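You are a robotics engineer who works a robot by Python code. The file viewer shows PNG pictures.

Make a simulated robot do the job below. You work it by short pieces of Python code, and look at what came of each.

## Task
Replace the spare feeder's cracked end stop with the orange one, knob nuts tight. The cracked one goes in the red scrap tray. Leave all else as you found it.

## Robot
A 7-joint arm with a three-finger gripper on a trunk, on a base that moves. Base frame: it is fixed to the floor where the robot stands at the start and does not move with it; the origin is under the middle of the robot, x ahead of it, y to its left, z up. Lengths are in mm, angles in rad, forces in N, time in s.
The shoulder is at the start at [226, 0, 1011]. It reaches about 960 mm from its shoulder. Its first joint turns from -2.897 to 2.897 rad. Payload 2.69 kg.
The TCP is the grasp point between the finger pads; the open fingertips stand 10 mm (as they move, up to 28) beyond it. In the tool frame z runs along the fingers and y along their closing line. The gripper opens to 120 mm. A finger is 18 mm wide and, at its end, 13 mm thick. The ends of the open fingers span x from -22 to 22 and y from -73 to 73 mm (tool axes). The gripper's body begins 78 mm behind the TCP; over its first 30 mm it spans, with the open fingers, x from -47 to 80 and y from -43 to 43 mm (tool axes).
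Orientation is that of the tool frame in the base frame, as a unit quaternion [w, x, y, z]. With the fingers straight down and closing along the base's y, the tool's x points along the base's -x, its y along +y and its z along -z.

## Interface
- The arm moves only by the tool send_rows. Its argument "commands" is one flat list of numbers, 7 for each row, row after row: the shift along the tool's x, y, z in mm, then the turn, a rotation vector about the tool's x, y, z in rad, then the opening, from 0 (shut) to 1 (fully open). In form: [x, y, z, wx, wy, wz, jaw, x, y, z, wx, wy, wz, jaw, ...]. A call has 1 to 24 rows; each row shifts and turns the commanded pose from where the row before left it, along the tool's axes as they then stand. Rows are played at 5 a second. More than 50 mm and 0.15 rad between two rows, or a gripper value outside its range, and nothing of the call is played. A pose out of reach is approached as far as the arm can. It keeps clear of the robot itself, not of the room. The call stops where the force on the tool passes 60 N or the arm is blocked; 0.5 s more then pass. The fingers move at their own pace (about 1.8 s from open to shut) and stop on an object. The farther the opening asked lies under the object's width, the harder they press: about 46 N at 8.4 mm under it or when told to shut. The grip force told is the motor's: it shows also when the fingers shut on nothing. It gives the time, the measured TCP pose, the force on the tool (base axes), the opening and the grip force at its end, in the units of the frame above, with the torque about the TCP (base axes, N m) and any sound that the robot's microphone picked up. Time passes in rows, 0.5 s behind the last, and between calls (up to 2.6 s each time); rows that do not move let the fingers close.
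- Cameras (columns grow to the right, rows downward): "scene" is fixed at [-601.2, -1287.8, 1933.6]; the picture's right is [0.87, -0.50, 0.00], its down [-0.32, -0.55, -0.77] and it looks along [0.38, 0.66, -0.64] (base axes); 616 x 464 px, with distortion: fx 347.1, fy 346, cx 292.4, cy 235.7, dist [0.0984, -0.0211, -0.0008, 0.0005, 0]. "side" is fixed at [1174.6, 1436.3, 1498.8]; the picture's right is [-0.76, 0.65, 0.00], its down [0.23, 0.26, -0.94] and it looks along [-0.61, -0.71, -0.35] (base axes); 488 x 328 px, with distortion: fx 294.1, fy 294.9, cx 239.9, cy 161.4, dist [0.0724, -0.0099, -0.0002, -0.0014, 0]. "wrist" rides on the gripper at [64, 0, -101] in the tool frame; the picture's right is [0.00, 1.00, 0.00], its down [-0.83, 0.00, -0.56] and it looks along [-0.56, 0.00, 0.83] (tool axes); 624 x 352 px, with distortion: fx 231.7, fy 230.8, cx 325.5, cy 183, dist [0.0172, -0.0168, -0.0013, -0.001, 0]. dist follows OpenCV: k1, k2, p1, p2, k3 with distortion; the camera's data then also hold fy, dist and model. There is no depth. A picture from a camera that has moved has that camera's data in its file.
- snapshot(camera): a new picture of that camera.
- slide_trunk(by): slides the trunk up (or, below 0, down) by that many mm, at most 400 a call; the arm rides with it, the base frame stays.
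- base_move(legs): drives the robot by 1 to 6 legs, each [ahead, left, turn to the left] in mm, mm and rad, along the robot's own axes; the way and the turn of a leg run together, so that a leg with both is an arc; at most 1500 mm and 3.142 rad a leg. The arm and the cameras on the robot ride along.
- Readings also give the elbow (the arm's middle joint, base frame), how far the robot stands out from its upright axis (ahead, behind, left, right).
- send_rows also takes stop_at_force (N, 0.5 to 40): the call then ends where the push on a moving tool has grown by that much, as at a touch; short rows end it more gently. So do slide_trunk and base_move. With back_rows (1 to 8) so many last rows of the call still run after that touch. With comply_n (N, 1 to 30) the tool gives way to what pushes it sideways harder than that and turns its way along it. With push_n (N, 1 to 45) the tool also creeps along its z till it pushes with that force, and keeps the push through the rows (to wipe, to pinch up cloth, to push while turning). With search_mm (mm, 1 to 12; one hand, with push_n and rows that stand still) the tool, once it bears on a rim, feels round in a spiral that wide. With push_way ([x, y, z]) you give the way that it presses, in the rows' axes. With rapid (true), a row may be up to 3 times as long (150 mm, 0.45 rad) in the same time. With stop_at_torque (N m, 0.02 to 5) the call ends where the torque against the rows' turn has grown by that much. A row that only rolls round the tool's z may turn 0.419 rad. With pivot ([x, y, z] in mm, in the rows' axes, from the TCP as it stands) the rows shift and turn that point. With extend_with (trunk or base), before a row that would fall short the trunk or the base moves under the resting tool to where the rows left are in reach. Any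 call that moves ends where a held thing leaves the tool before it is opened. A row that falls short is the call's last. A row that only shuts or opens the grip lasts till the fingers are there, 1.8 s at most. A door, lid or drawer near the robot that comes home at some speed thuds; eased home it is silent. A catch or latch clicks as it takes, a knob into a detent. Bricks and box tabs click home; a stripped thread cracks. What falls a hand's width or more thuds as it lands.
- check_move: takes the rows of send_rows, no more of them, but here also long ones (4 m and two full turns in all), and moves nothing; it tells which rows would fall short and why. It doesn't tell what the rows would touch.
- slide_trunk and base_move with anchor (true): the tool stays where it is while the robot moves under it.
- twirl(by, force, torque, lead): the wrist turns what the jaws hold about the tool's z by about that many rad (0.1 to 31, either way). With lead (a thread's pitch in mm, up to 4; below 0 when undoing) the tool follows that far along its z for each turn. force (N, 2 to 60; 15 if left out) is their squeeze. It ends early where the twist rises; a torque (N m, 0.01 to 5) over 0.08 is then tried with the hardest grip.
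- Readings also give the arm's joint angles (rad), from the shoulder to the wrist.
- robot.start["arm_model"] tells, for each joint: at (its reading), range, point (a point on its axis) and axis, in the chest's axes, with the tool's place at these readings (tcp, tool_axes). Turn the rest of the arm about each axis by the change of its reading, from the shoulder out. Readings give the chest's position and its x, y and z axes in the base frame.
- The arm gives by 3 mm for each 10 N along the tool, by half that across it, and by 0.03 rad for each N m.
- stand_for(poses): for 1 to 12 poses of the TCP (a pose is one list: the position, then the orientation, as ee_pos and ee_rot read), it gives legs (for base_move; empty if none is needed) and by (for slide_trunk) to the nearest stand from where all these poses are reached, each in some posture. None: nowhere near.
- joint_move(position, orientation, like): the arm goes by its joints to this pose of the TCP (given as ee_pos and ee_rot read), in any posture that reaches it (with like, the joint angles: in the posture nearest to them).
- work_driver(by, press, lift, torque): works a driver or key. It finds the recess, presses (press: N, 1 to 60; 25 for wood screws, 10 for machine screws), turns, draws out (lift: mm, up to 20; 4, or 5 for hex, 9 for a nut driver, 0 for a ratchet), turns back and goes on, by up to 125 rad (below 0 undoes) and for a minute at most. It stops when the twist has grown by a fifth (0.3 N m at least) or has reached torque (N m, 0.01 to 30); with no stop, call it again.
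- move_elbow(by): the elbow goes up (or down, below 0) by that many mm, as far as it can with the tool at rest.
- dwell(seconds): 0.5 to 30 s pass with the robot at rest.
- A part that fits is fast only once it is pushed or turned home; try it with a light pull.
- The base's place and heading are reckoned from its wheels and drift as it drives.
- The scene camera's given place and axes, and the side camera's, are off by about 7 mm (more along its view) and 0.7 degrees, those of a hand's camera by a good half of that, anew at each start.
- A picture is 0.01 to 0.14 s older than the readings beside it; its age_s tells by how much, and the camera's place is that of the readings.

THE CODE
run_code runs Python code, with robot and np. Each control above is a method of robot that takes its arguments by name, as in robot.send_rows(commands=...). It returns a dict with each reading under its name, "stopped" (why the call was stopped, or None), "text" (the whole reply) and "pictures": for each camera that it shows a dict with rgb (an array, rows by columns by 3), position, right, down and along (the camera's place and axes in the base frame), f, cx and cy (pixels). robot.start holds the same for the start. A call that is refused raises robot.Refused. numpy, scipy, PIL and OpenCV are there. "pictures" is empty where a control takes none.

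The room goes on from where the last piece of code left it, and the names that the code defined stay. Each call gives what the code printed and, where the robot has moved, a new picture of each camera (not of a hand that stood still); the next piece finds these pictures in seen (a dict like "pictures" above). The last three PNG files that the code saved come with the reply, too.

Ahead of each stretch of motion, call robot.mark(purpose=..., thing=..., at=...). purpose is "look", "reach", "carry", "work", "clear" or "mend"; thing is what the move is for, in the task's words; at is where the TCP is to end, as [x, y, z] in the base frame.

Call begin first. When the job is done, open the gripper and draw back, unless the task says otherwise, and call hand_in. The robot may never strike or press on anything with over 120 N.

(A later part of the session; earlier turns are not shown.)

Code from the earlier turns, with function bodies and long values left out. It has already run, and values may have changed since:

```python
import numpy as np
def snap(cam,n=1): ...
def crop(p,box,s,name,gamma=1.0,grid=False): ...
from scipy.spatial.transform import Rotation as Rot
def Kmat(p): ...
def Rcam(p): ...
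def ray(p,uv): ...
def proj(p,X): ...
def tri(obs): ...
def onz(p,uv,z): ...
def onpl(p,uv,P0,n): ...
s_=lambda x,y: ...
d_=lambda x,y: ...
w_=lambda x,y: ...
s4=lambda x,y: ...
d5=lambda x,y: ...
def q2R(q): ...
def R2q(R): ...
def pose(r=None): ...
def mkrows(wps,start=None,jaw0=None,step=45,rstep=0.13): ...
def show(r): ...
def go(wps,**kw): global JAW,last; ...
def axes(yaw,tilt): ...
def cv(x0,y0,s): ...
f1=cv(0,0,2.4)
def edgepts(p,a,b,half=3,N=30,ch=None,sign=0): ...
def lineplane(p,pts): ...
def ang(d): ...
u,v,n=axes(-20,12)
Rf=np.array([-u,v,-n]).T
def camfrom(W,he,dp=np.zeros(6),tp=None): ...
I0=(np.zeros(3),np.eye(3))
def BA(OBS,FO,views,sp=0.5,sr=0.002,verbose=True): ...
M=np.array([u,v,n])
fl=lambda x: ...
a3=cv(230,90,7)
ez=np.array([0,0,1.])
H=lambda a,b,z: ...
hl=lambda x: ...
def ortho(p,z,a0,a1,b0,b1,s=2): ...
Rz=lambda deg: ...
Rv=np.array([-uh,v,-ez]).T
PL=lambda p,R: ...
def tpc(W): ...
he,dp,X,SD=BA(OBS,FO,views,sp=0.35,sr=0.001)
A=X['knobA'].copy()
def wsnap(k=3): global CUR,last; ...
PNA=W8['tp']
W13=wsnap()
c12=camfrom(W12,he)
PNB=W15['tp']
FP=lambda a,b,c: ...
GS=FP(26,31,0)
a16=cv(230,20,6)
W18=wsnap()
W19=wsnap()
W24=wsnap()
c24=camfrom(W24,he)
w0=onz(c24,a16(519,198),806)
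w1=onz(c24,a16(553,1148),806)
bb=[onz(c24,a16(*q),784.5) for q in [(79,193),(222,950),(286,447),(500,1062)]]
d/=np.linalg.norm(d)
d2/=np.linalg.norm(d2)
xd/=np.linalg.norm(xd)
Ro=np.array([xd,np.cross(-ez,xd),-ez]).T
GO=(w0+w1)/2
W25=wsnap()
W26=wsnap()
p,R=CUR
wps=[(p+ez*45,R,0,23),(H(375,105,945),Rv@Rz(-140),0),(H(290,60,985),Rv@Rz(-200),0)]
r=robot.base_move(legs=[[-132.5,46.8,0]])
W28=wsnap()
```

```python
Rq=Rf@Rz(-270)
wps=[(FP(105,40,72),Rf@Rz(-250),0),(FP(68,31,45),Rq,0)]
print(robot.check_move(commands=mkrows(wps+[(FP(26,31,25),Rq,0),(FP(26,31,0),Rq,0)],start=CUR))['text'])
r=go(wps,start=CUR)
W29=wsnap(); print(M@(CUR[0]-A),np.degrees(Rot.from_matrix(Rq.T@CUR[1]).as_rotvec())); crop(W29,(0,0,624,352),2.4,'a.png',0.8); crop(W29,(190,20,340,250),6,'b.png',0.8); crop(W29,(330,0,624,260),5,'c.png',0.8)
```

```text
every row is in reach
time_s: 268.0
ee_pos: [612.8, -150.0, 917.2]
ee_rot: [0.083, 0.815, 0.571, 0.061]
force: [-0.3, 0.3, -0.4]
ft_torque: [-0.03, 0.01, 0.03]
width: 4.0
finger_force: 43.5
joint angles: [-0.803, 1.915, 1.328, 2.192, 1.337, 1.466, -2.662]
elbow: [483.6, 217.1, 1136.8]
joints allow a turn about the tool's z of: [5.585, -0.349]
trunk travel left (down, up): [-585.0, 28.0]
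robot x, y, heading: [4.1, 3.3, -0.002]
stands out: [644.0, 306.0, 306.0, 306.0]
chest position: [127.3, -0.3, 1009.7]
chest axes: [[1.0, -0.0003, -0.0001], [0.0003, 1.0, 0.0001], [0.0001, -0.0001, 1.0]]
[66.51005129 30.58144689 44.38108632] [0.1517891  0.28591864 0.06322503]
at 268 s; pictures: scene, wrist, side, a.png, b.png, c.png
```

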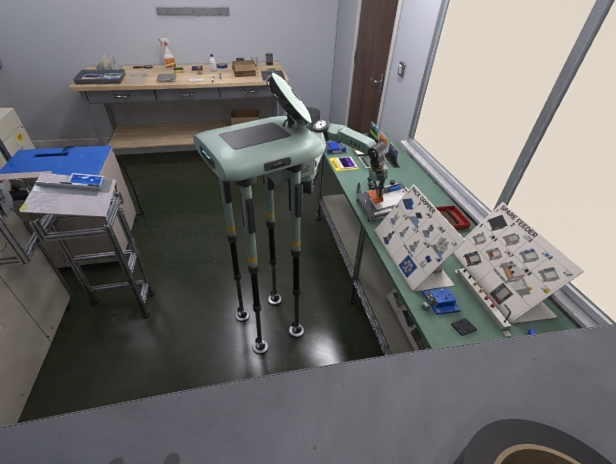

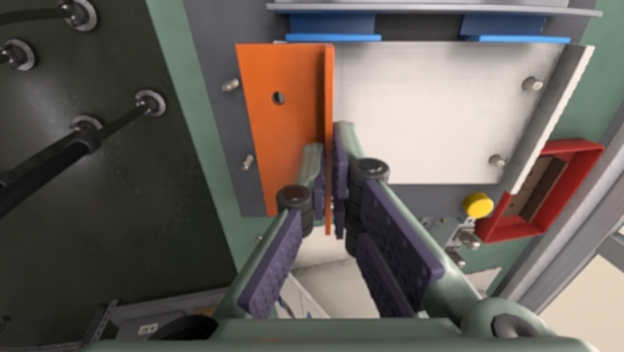

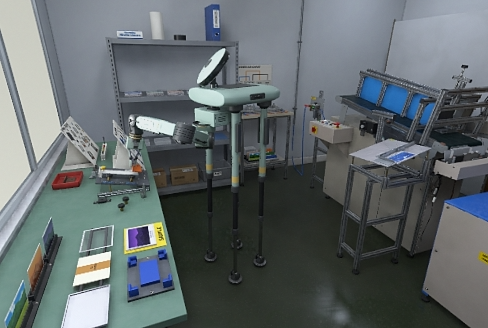

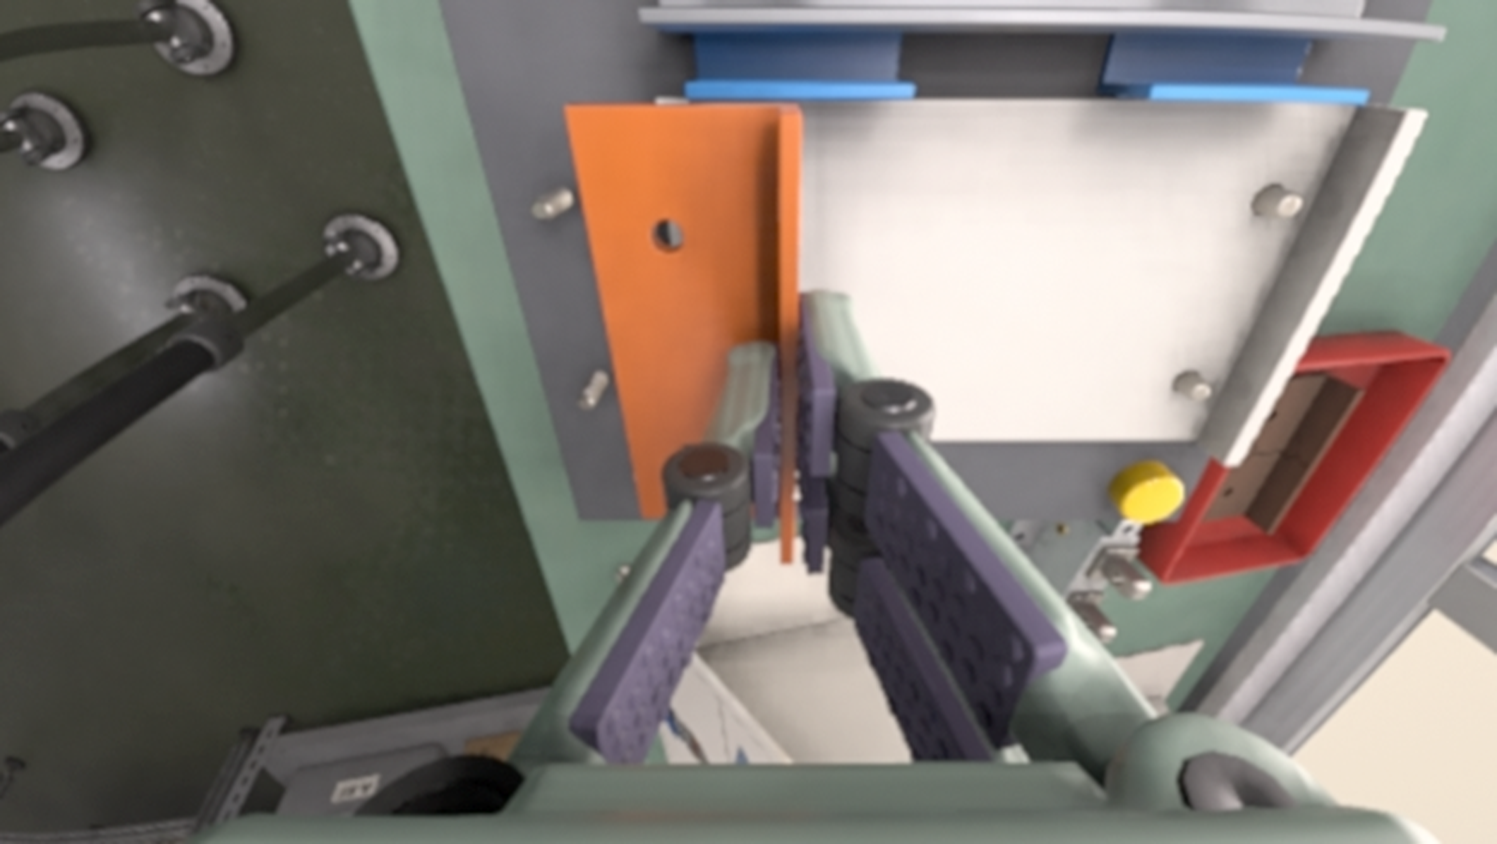

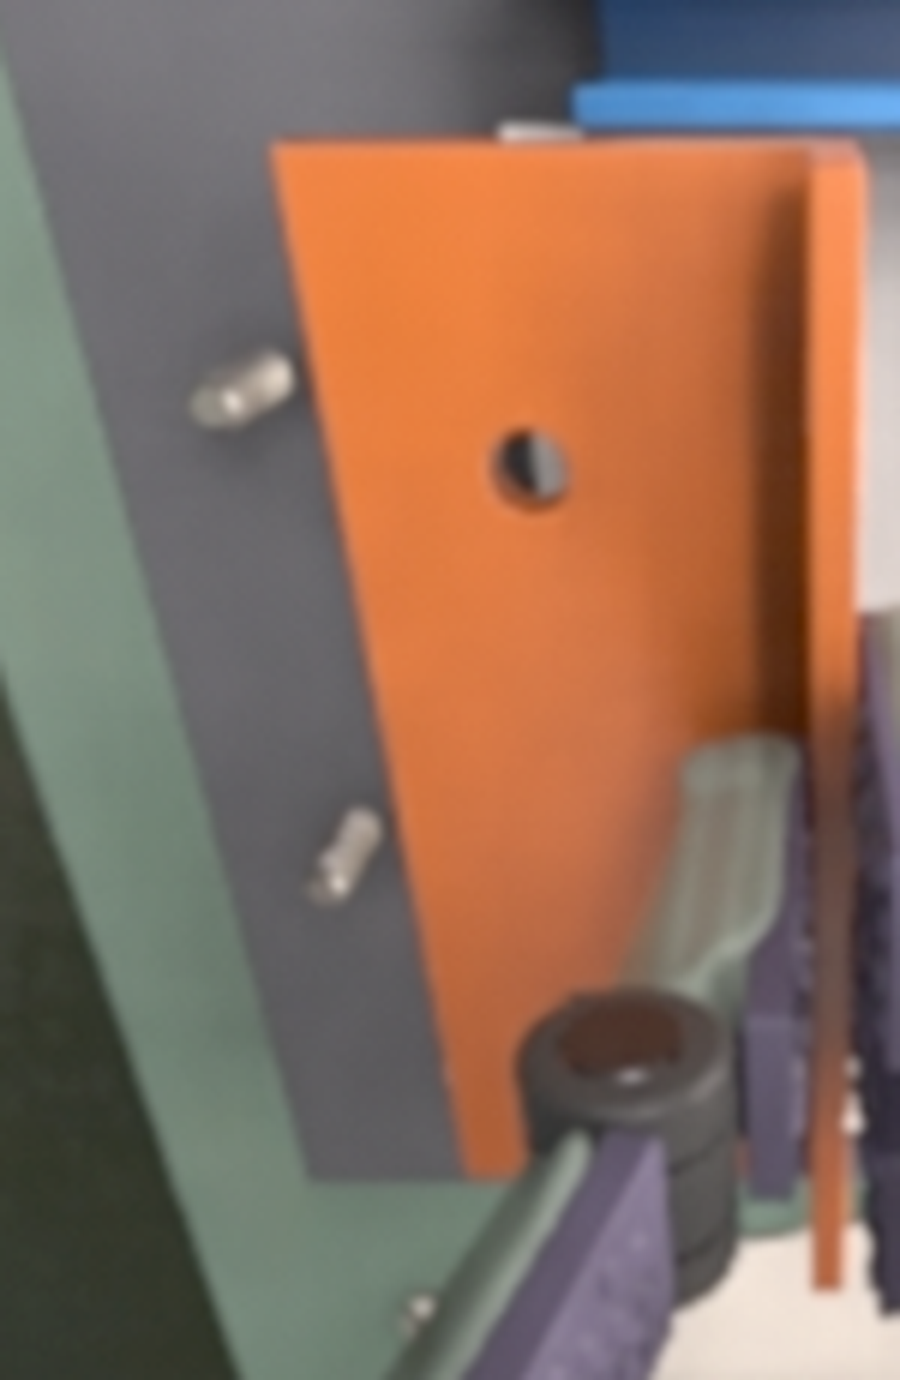

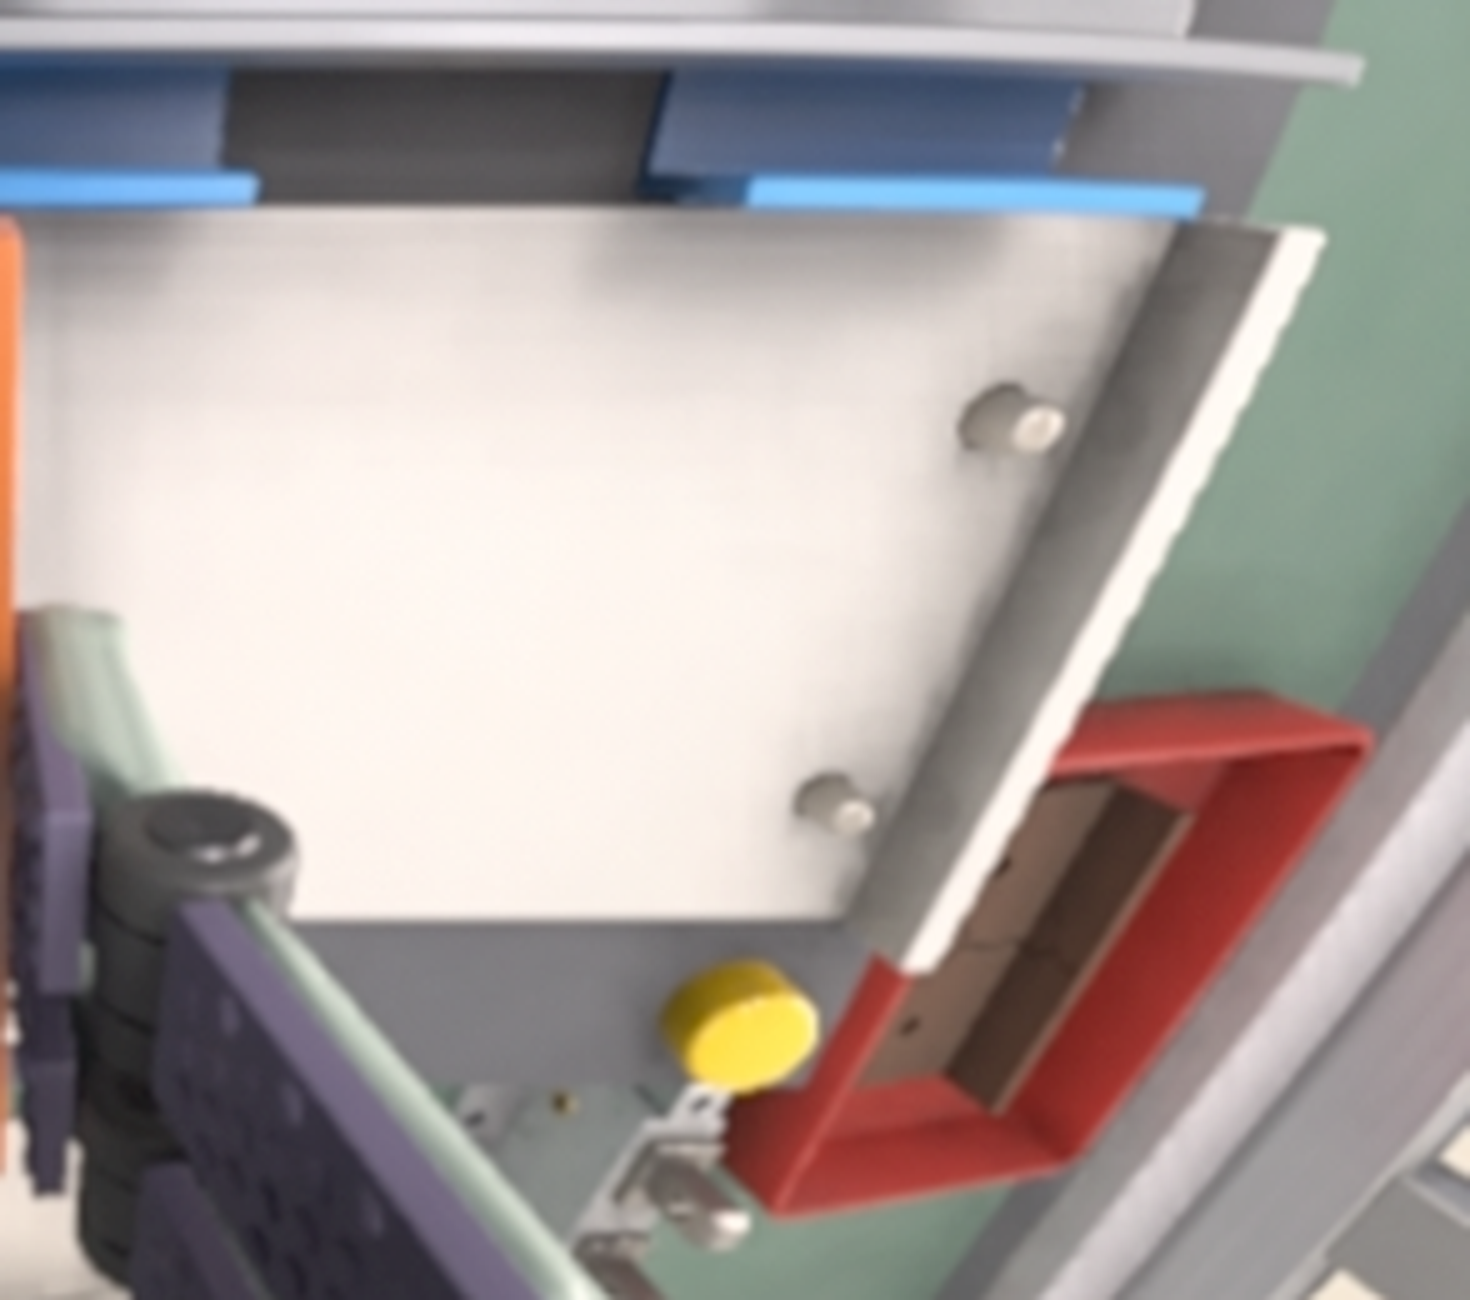

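```python
b29=cv(190,20,6); c29_=cv(330,0,5)
c29=camfrom(W29,he); p,R=CUR
FL=lambda x:(M@(x-A)).round(2)
for nm,q,h in [('studB base',b29(268,376),-38),('studA base',b29(360,829),-38),('studB tip',b29(216,407),-19),('studA tip',b29(326,889),-19),('deck0',b29(310,1181),-38),('tray+',b29(498,123),-34),('pin1',c29_(1040,427),-22.5),('pin0',c29_(853,817),-22.5),('yellow',c29_(750,1043),-26),('guide',f1(640,15),-4.5),('tray far-',c29_(840,920),-34)]:
    print(nm,FL(onpl(c29,q,FP(0,0,h),n)))
ct=camfrom(W29,he,tp=I0)
for z in (33.3,34.3):
    print(z,[onz(ct,q,z).round(2) for q in (b29(531,469),b29(271,145),b29(467,1178))],[onz(ct,q,z-21.5).round(2) for q in (b29(837,165),b29(827,1290))])
# same for the cracked one as it sat
ct=camfrom(W19,he,tp=I0); a19=cv(230,0,6)
print('old hole',onz(ct,a19(893,607),33.4),onz(ct,a19(1151,289),33.4),onz(camfrom(W18,he,tp=I0),a19(919,648),18.8))
# older views of the same marks
c18=camfrom(W18,he)
print('old views: tray-',FL(onpl(c18,a19(546,277),FP(0,0,-34),n)),'tray+',FL(onpl(c12,a3(1035,65),FP(0,0,-34),n)),FL(onpl(camfrom(W13,he),a3(1018,55),FP(0,0,-34),n)),'hole',FL(onpl(c18,a19(893,607),FP(0,0,-33.5),n)),'stud',FL(onpl(c18,a19(919,648),FP(0,0,-19),n)))
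crop(W29,(212,68,262,180),12,'a.png',0.8)
```

```text
studB base [ -2.44  62.32 -38.  ]
studA base [ -2.84  -0.22 -38.  ]
studB tip [ -1.97  62.58 -19.  ]
studA tip [ -2.17   0.49 -19.  ]
deck0 [-24.49 -70.07 -38.  ]
tray+ [ 30.01  88.96 -34.  ]
pin1 [209.52  63.46 -22.5 ]
pin0 [208.89   2.71 -22.5 ]
yellow [212.84 -48.87 -26.  ]
guide [ 34.44 105.16  -4.5 ]
tray far- [225.48 -25.66 -34.  ]
33.3 [array([ 32.58, -28.17,  33.3 ]), array([ 58.4 , -46.56,  33.3 ]), array([-56.2 , -46.74,  33.3 ])] [array([58.48, -0.15, 11.8 ]), array([-54.2 ,  -0.39,  11.8 ])]
34.3 [array([ 32.33, -28.36,  34.3 ]), array([ 58.35, -46.9 ,  34.3 ]), array([-57.11, -47.07,  34.3 ])] [array([58.42, -0.13, 12.8 ]), array([-55.27,  -0.38,  12.8 ])]
old hole [30.91196784 28.23524834 33.4       ] [56.73495302 46.48425227 33.4       ] [31.30905767 27.63352865 18.8       ]
old views: tray- [ 30.72 -26.77 -34.  ] tray+ [ 28.95  88.46 -34.  ] [ 30.14  88.21 -34.  ] hole [ -1.68  -0.23 -33.5 ] stud [ -1.1   -0.58 -19.  ]
at 268 s; pictures: a.png
```

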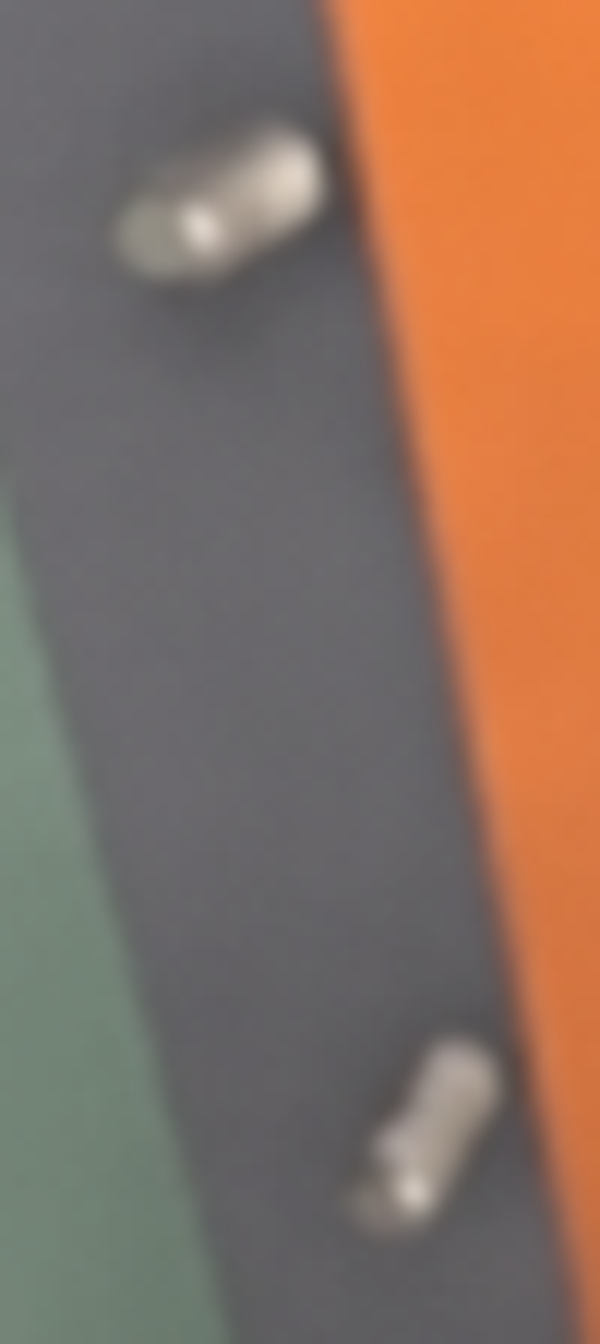

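```python
Rq2=Rq@Rz(0.15)
robot.mark(purpose='carry',thing='orange end stop',at=[float(x) for x in FP(26,29.9,0)])
r=go([(FP(34,30,38),Rq2,0,20),(FP(26,29.9,24.5),Rq2,0,10)],start=CUR)
W30=wsnap(); print(M@(CUR[0]-A),np.degrees(Rot.from_matrix(Rq.T@CUR[1]).as_rotvec())); crop(W30,(0,0,624,352),2.4,'a.png',0.8); crop(W30,(210,0,410,250),5.5,'b.png',0.8); crop(W30,(330,0,624,260),5,'c.png',0.8)
```

```text
time_s: 269.9
ee_pos: [581.0, -138.2, 889.6]
ee_rot: [0.088, 0.815, 0.57, 0.058]
force: [-1.1, -0.6, -0.3]
ft_torque: [0.0, -0.04, 0.02]
width: 4.0
finger_force: 44.0
joint angles: [-0.866, 1.89, 1.344, 2.33, 1.377, 1.417, -2.731]
elbow: [472.4, 236.4, 1128.4]
joints allow a turn about the tool's z of: [5.76, -0.349]
trunk travel left (down, up): [-585.0, 28.0]
robot x, y, heading: [4.1, 3.3, -0.002]
stands out: [611.0, 306.0, 306.0, 306.0]
chest position: [127.3, -0.2, 1009.7]
chest axes: [[1.0, -0.0003, 0.0], [0.0003, 1.0, 0.0], [0.0, 0.0, 1.0]]
[28.65939565 30.41126305 25.78548276] [-0.09997728 -0.36948683 -0.04837871]
at 270 s; pictures: scene, wrist, side, a.png, b.png, c.png
```

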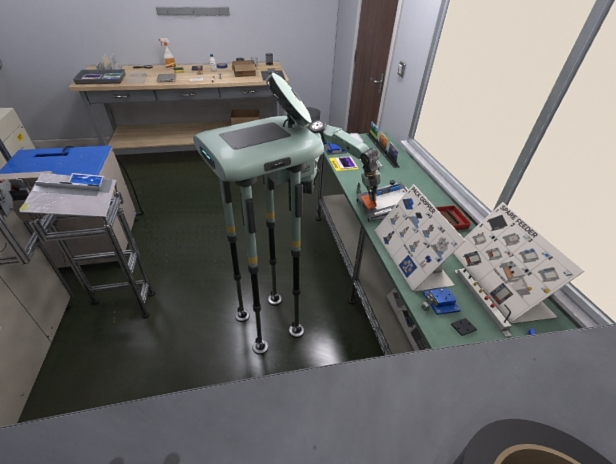

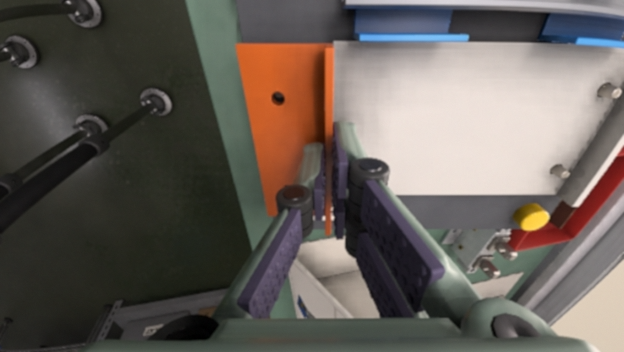

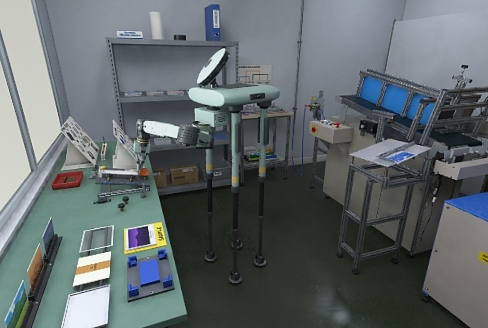

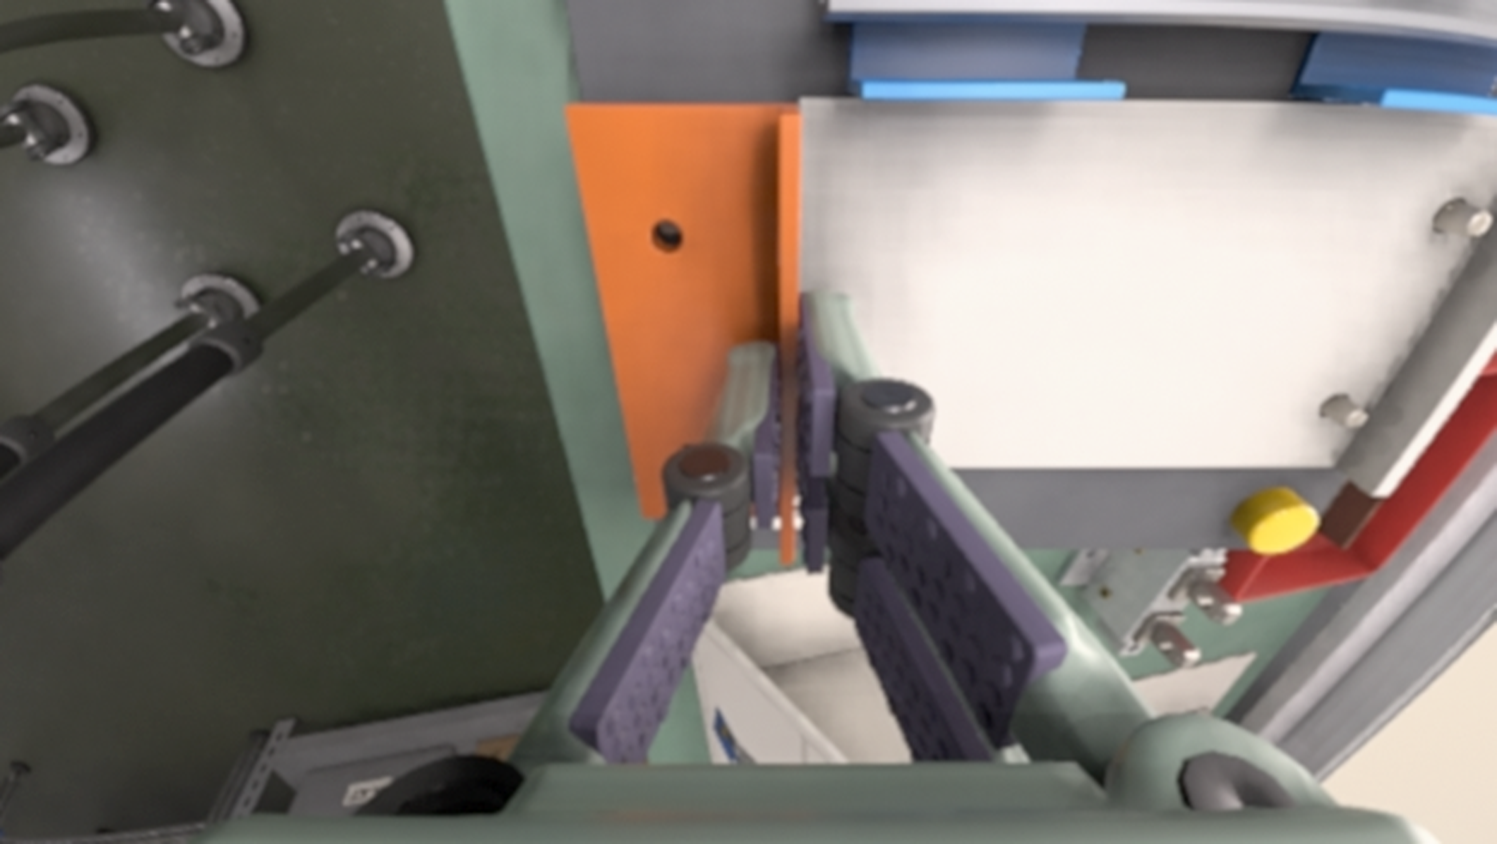

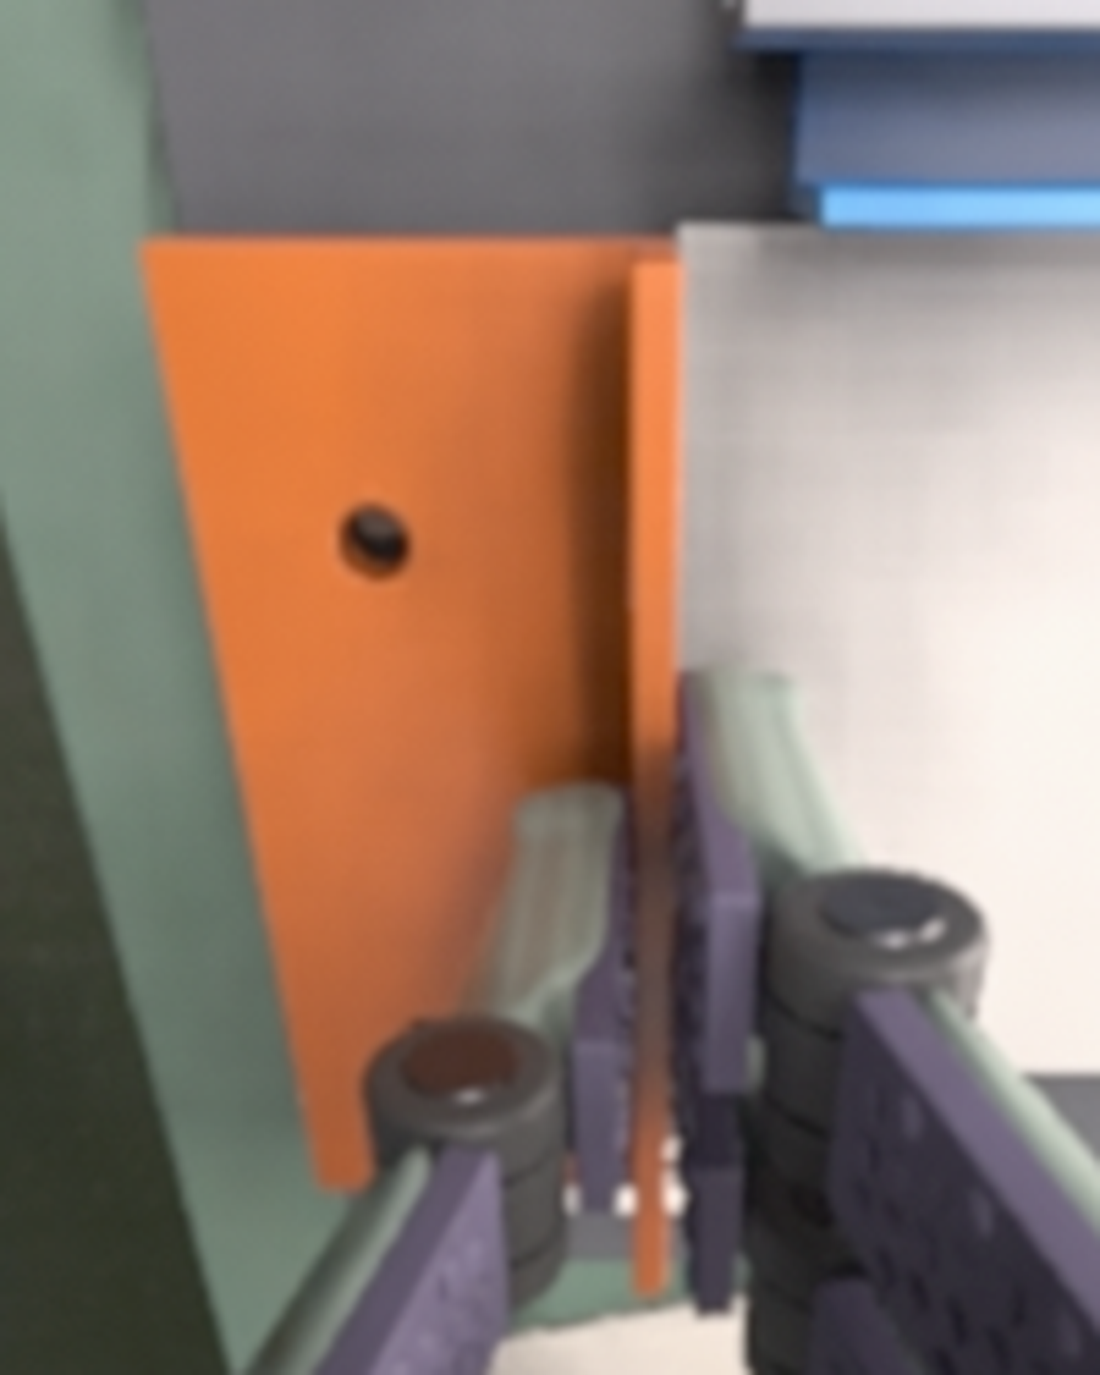

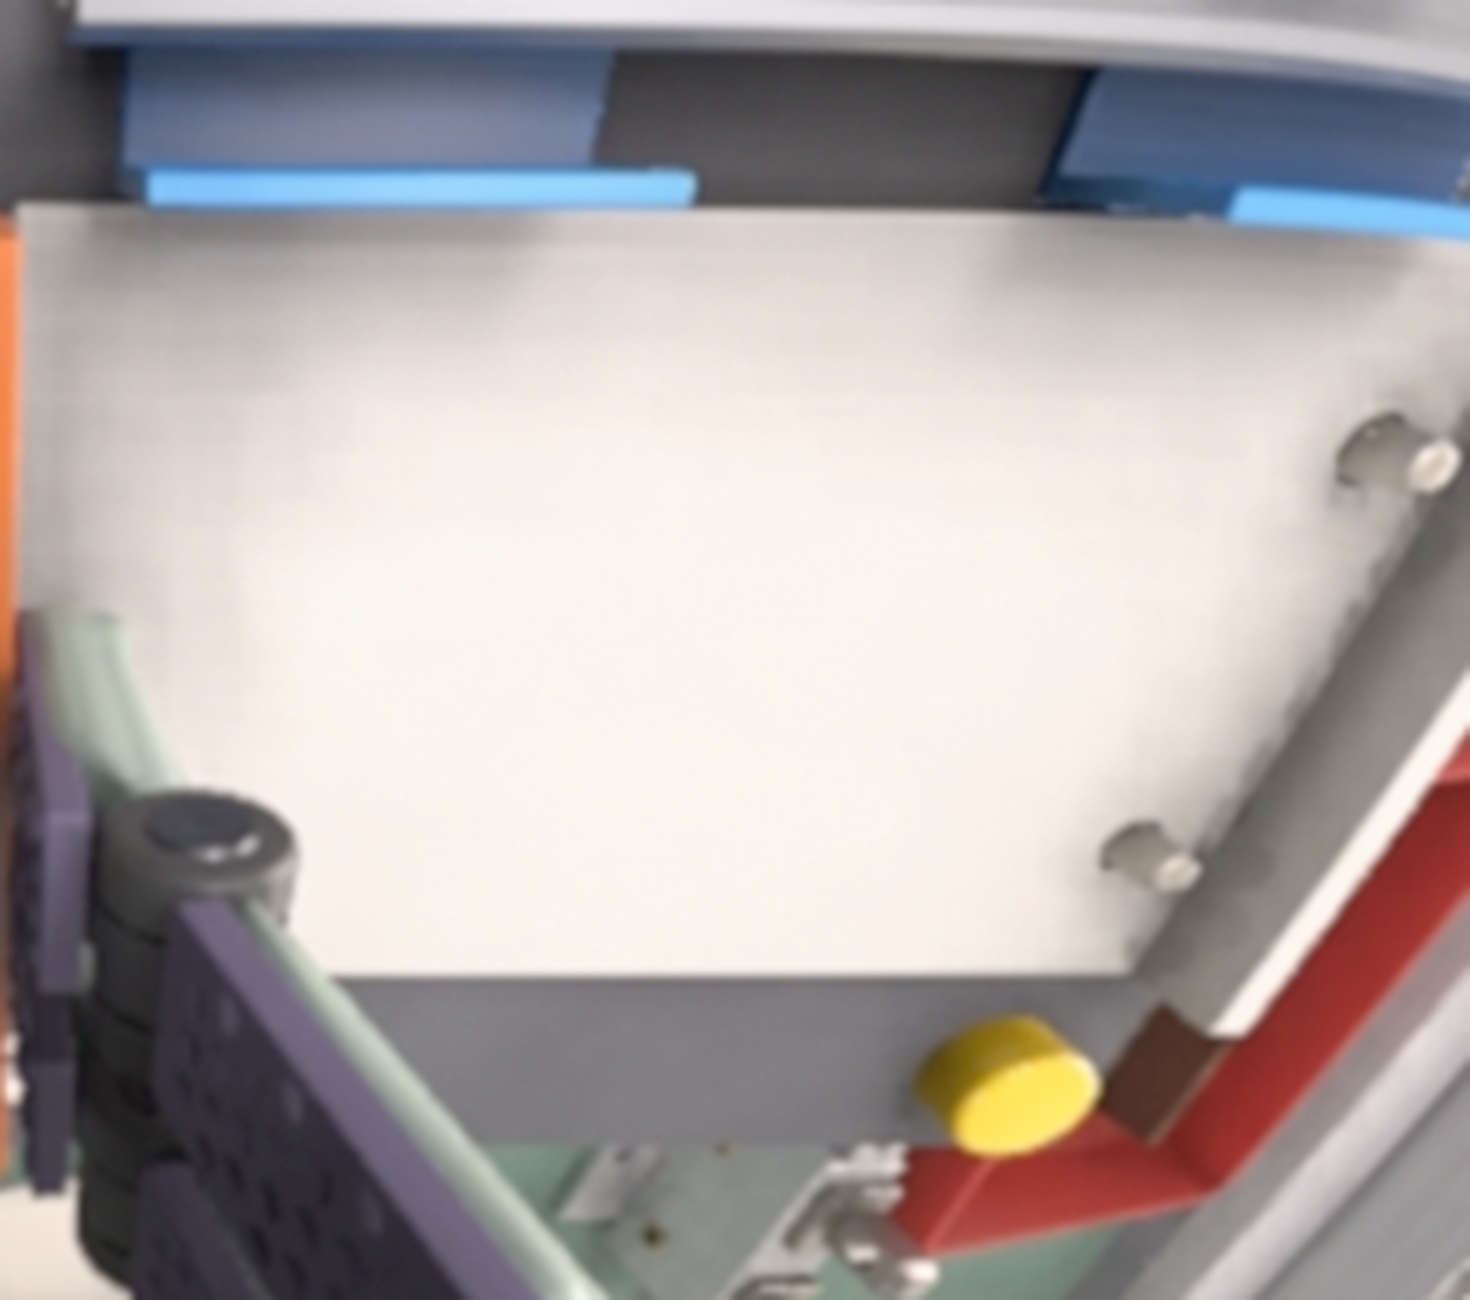

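```python
b30=cv(210,0,5.5); c30=camfrom(W30,he)
for nm,q,h in [('tray+',b30(678,223),-34),('deck edge',b30(178,230),-38),('pin0',c29_(1180,872),-22.5),('pin1',c29_(1435,466),-22.5),('yellow',c29_(1026,1105),-26),('guide',b30(743,8),-4.5),('tray far-',c29_(1132,975),-34),('blue0',b30(820,207),-12),('blue1',c29_(694,190),-12)]:
    print(nm,FL(onpl(c30,q,FP(0,0,h),n)))
print('W29 blue0',FL(onpl(c29,b29(574,106),FP(0,0,-12),n)),FL(onpl(c29,c29_(258,190),FP(0,0,-12),n)),'deck edge',FL(onpl(c29,b29(40,170),FP(0,0,-38),n)))
def lineF(W,c,a,b,h,half=2.5):
    P=np.array([M@(onpl(c,q,FP(0,0,h),n)-A) for q in edgepts(W,a,b,half=half,N=15)]); return P[:3].mean(0).round(2),P[-3:].mean(0).round(2)
print('far edge',lineF(W29,c29,(392,183.5),(490,183.5),-34),lineF(W30,c30,(402,194.5),(520,194.5),-34))
print('near edge',lineF(W29,c29,(385,41),(440,41.5),-34),lineF(W30,c30,(336,40.5),(352,40.5),-34))
```

```text
tray+ [ 31.48  88.87 -34.  ]
deck edge [-23.21  87.89 -38.  ]
pin0 [211.47   2.3  -22.5 ]
pin1 [211.37  63.25 -22.5 ]
yellow [216.68 -49.95 -26.  ]
guide [ 35.57 105.18  -4.5 ]
tray far- [229.67 -26.47 -34.  ]
blue0 [ 43.82  91.25 -12.  ]
blue1 [ 99.49  91.2  -12.  ]
W29 blue0 [ 41.74  91.22 -12.  ] [ 96.89  91.04 -12.  ] deck edge [-23.53  84.22 -38.  ]
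far edge (array([133.49, -25.35, -34.  ]), array([211.78, -25.3 , -34.  ])) (array([101.35, -26.07, -34.  ]), array([189.82, -26.22, -34.  ]))
near edge (array([106.74,  88.43, -34.  ]), array([137.89,  88.38, -34.  ])) (array([ 34.05,  88.82, -34.  ]), array([ 42.12,  88.76, -34.  ]))
at 270 s; pictures: none, as the robot has not moved
```

```python
r=robot.send_rows(commands=[-0.5,-0.9,3,0,0,0.003,0]+[0,0,2.5,0,0,0,0]*6,stop_at_force=5); last=r; print(r['text'])
W31=wsnap(); print(M@(CUR[0]-A),np.degrees(Rot.from_matrix(Rq.T@CUR[1]).as_rotvec()), CUR[1].T@np.array(r['force'])); crop(W31,(210,0,410,250),5.5,'b.png',0.8)
```

```text
time_s: 271.6
ee_pos: [583.5, -139.9, 872.9]
ee_rot: [0.089, 0.815, 0.569, 0.057]
force: [-0.3, 0.8, -0.2]
ft_torque: [0.02, -0.04, -0.02]
width: 4.0
finger_force: 43.4
joint angles: [-0.853, 1.876, 1.395, 2.339, 1.424, 1.393, -2.744]
elbow: [475.2, 230.9, 1123.1]
joints allow a turn about the tool's z of: [5.76, -0.175]
trunk travel left (down, up): [-585.0, 28.0]
robot x, y, heading: [4.1, 3.3, -0.002]
stands out: [614.0, 306.0, 306.0, 306.0]
chest position: [127.3, -0.2, 1009.7]
chest axes: [[1.0, -0.0003, -0.0001], [0.0003, 1.0, -0.0001], [0.0001, 0.0001, 1.0]]
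[28.40780379 30.91228126  5.61572295] [-0.10218925 -0.32768057  0.10265848] [ 0.64854346 -0.58626794  0.0753743 ]
at 272 s; pictures: scene, wrist, side, b.png
```

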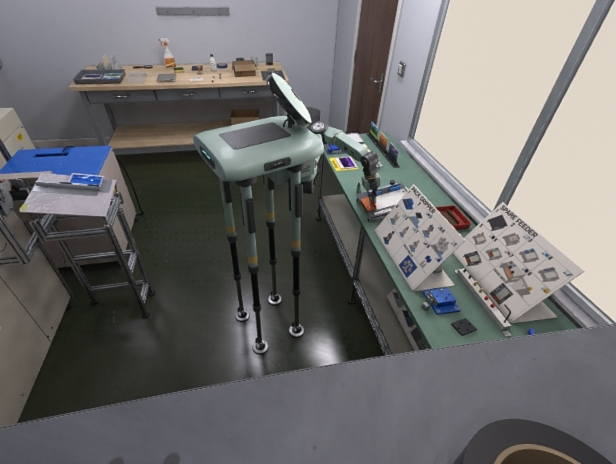

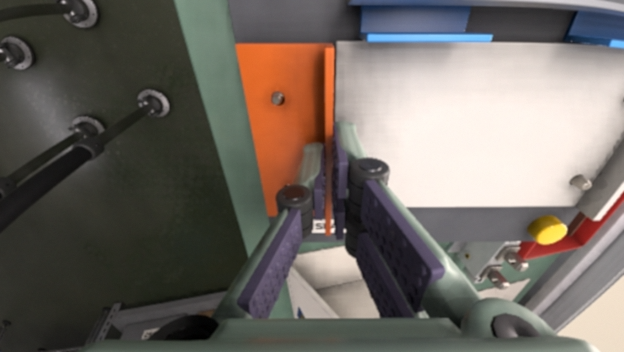

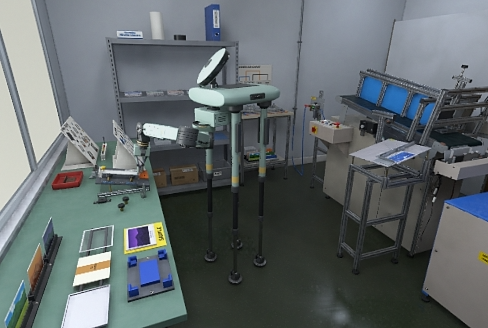

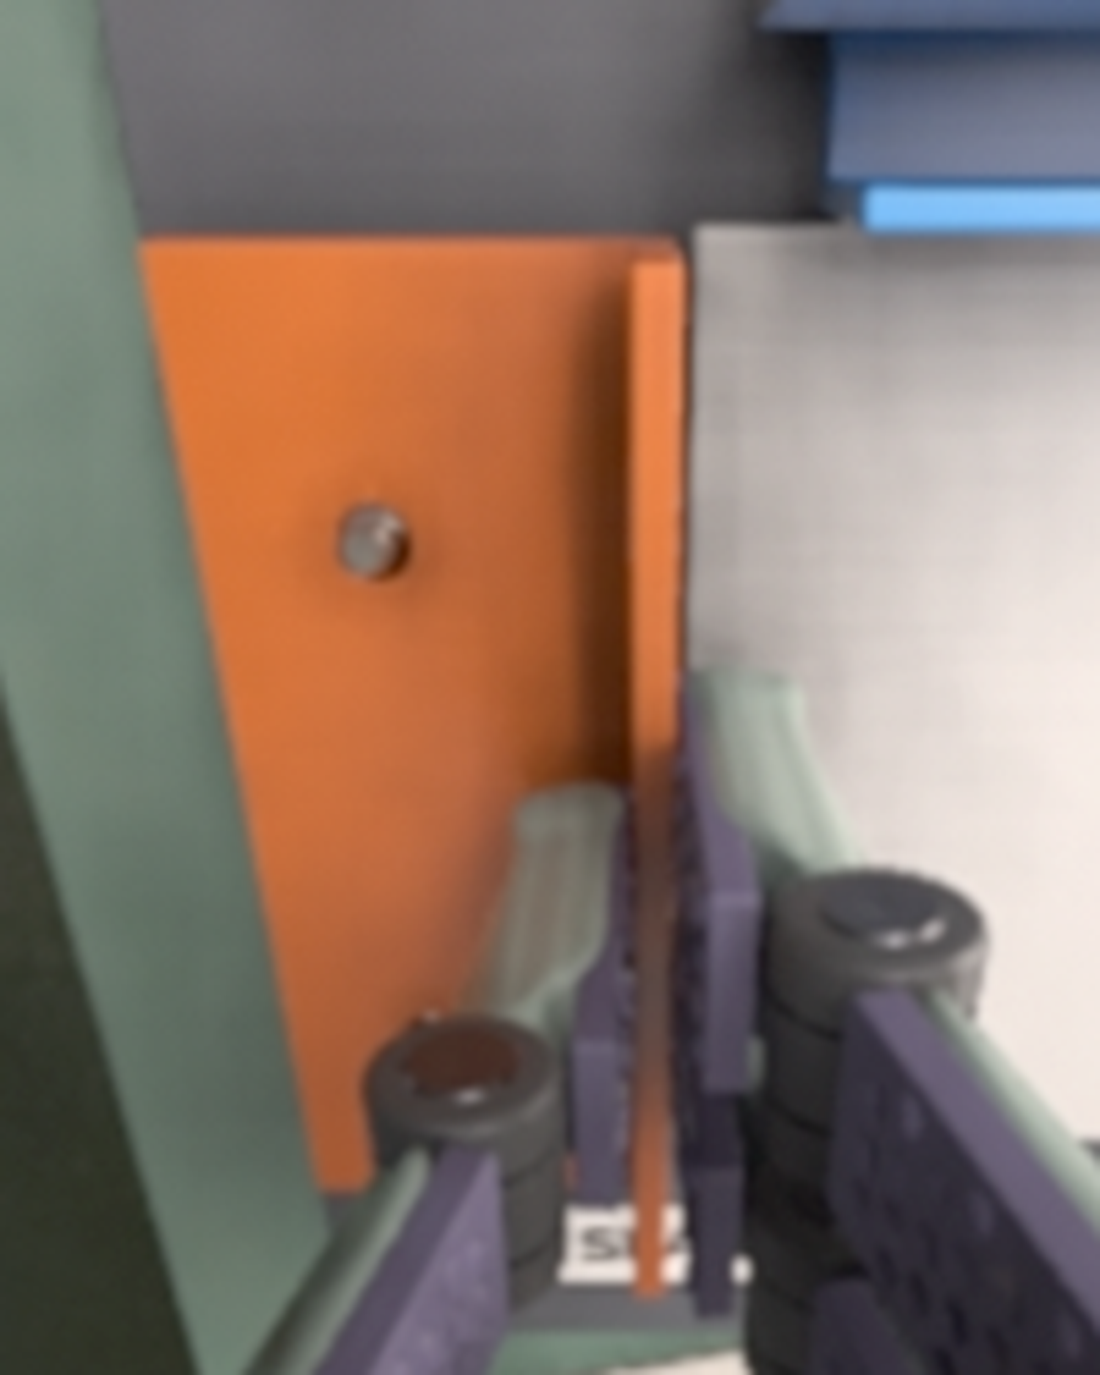

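```python
r=robot.send_rows(commands=[0.3,0,2,0,0,0,0]+[0,0,1.5,0,0,0,0]*7,stop_at_force=7); last=r; print(r['text'])
W32=wsnap(); print(M@(CUR[0]-A),np.degrees(Rot.from_matrix(Rq.T@CUR[1]).as_rotvec()), CUR[1].T@np.array(r['force'])); crop(W32,(210,0,410,250),5.5,'b.png',0.8)
c32=camfrom(W32,he); c28=camfrom(W28,he)
print('nuts now',hl(onz(c28,f1(143,48),813)),hl(onz(c28,f1(317,154),813)),'set at',hl(PNA[0]),hl(PNB[0]))
```

```text
time_s: 273.6
ee_pos: [584.0, -140.2, 865.3]
ee_rot: [0.088, 0.815, 0.57, 0.058]
force: [-0.4, 0.2, 0.2]
ft_torque: [0.05, -0.01, -0.02]
width: 4.0
finger_force: 43.4
joint angles: [-0.845, 1.857, 1.412, 2.342, 1.45, 1.395, -2.752]
elbow: [479.9, 233.5, 1118.5]
joints allow a turn about the tool's z of: [5.76, -0.175]
trunk travel left (down, up): [-587.0, 26.0]
robot x, y, heading: [4.1, 3.3, -0.002]
stands out: [614.0, 306.0, 306.0, 306.0]
chest position: [126.8, 0.2, 1009.6]
chest axes: [[1.0, -0.0004, 0.0], [0.0004, 1.0, 0.0], [0.0, 0.0, 1.0]]
stopped in row 7: the force on the tool changed by as much as was asked; the commanded pose now lies on the row's line, as far along as the tool got
[27.12041965 29.6610474   1.70588223] [-0.29476019 -0.2710552   0.10676728] [ 0.04903163 -0.39159602 -0.29025585]
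nuts now [131.4 331.6 813. ] [111.3 264.1 813. ] set at [129.3 331.9 830.4] [110.6 262.7 830.6]
at 274 s; pictures: scene, wrist, side, b.png
```

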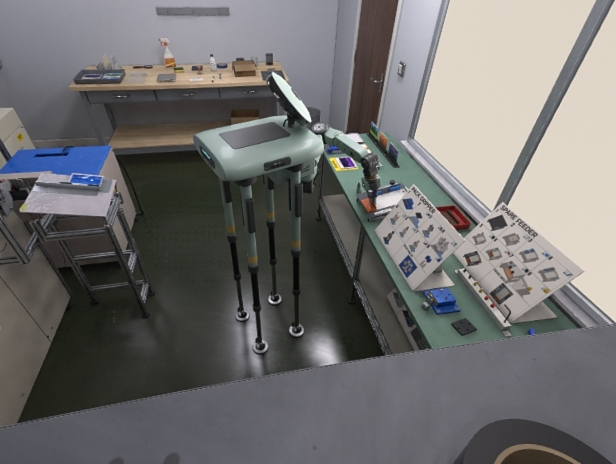

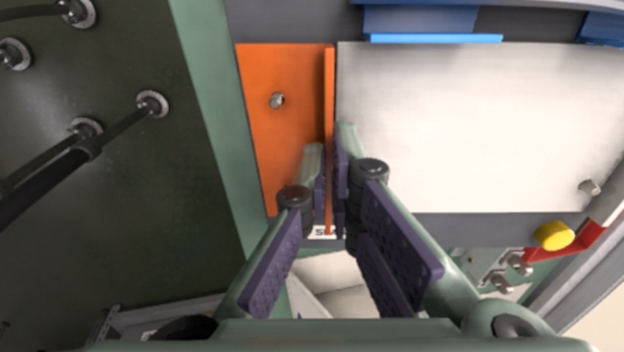

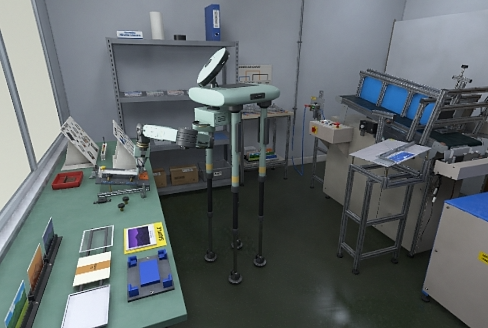

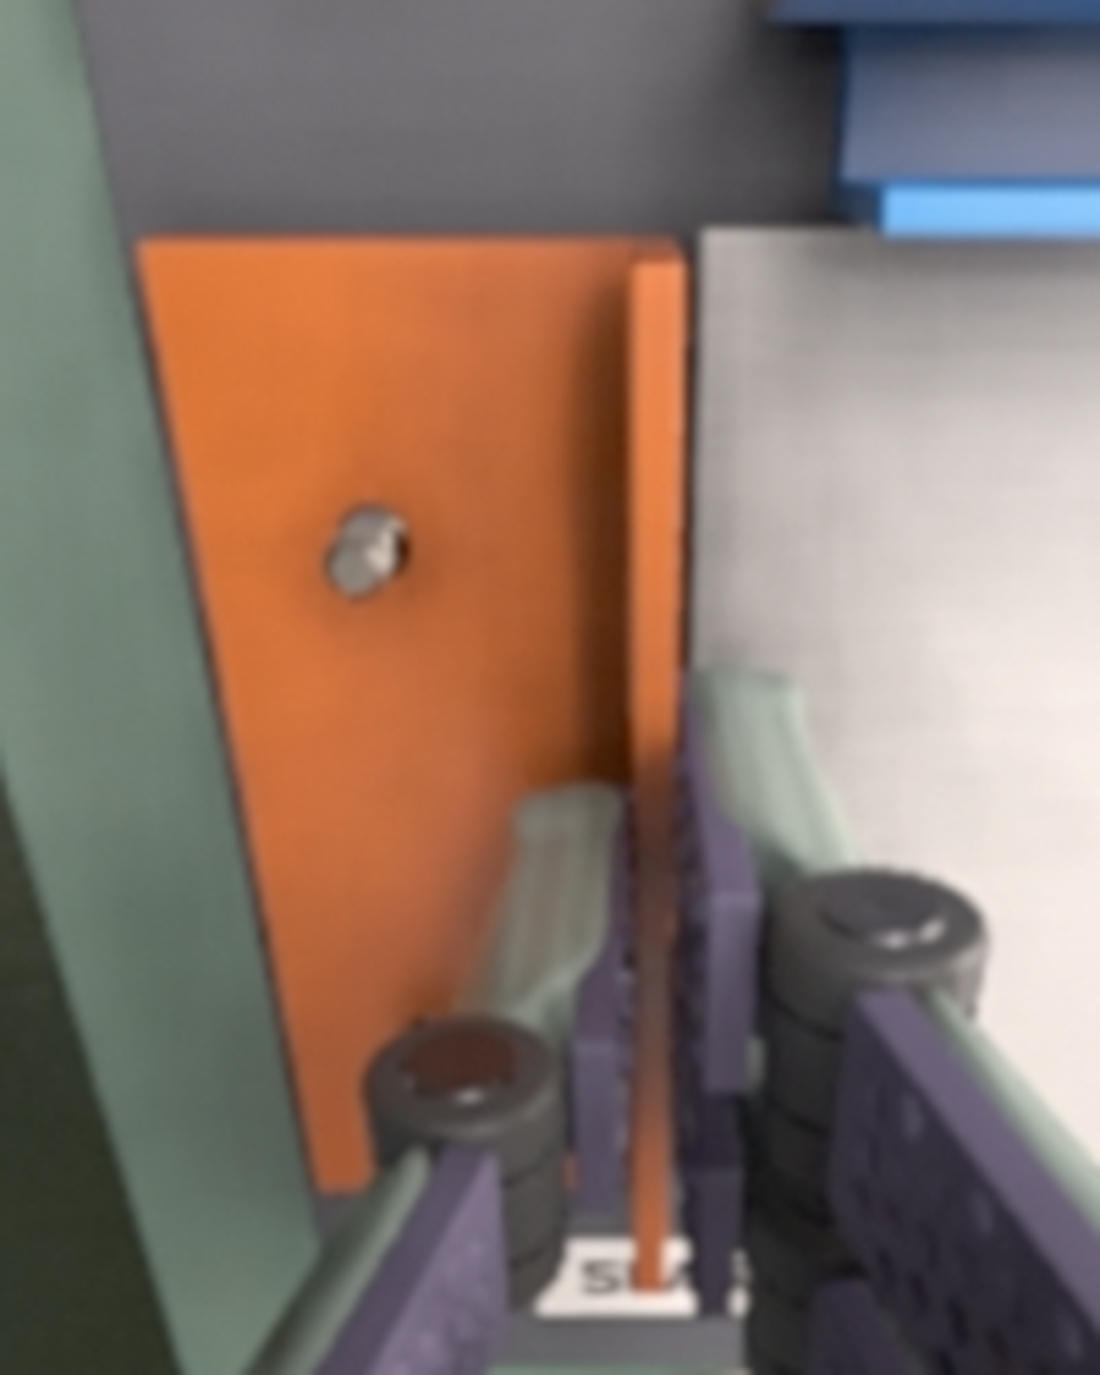

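```python
def avgpose(W):
    p=(W['tp'][0]+W['tp0'][0])/2; R=Rot.from_matrix([W['tp'][1],W['tp0'][1]]).mean().as_matrix(); return p,R
p,R=avgpose(W32)
robot.mark(purpose='clear',thing='orange end stop',at=[float(x) for x in p+n*40])
r=robot.send_rows(commands=[0,0,0,0,0,0,20/120]); JAW=20
Rn=Rv@Rz(-270); NBp=H(111,263.5,830.5)
robot.mark(purpose='reach',thing='second knob nut',at=[float(x) for x in NBp])
r=go([(p+n*36,R,20,18),(H(30,80,935),Rq,32),(H(95,225,930),Rn,42),(NBp+ez*55,Rn,42),(NBp+ez*28,Rn,42)],start=(p,R))
W33=wsnap(); print(hl(avgpose(W33)[0])); crop(W33,(230,60,430,230),7,'a.png',0.6)
```

```text
time_s: 277.8
ee_pos: [742.6, 49.6, 858.4]
ee_rot: [-0.002, 0.821, 0.571, 0.0]
force: [-0.4, 0.2, 0.5]
ft_torque: [-0.02, 0.01, 0.01]
width: 41.6
finger_force: 0.1
joint angles: [-0.962, 1.726, 1.501, 1.712, 1.407, 1.621, -1.976]
elbow: [455.7, 271.9, 1071.0]
joints allow a turn about the tool's z of: [4.887, -1.047]
trunk travel left (down, up): [-587.0, 26.0]
robot x, y, heading: [4.1, 3.3, -0.002]
stands out: [794.0, 306.0, 341.0, 306.0]
chest position: [126.7, 1.2, 1013.5]
chest axes: [[1.0, -0.0003, 0.0001], [0.0003, 1.0, 0.0], [-0.0001, 0.0, 1.0]]
[110.7 262.8 858.7]
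at 278 s; pictures: scene, wrist, side, a.png
```

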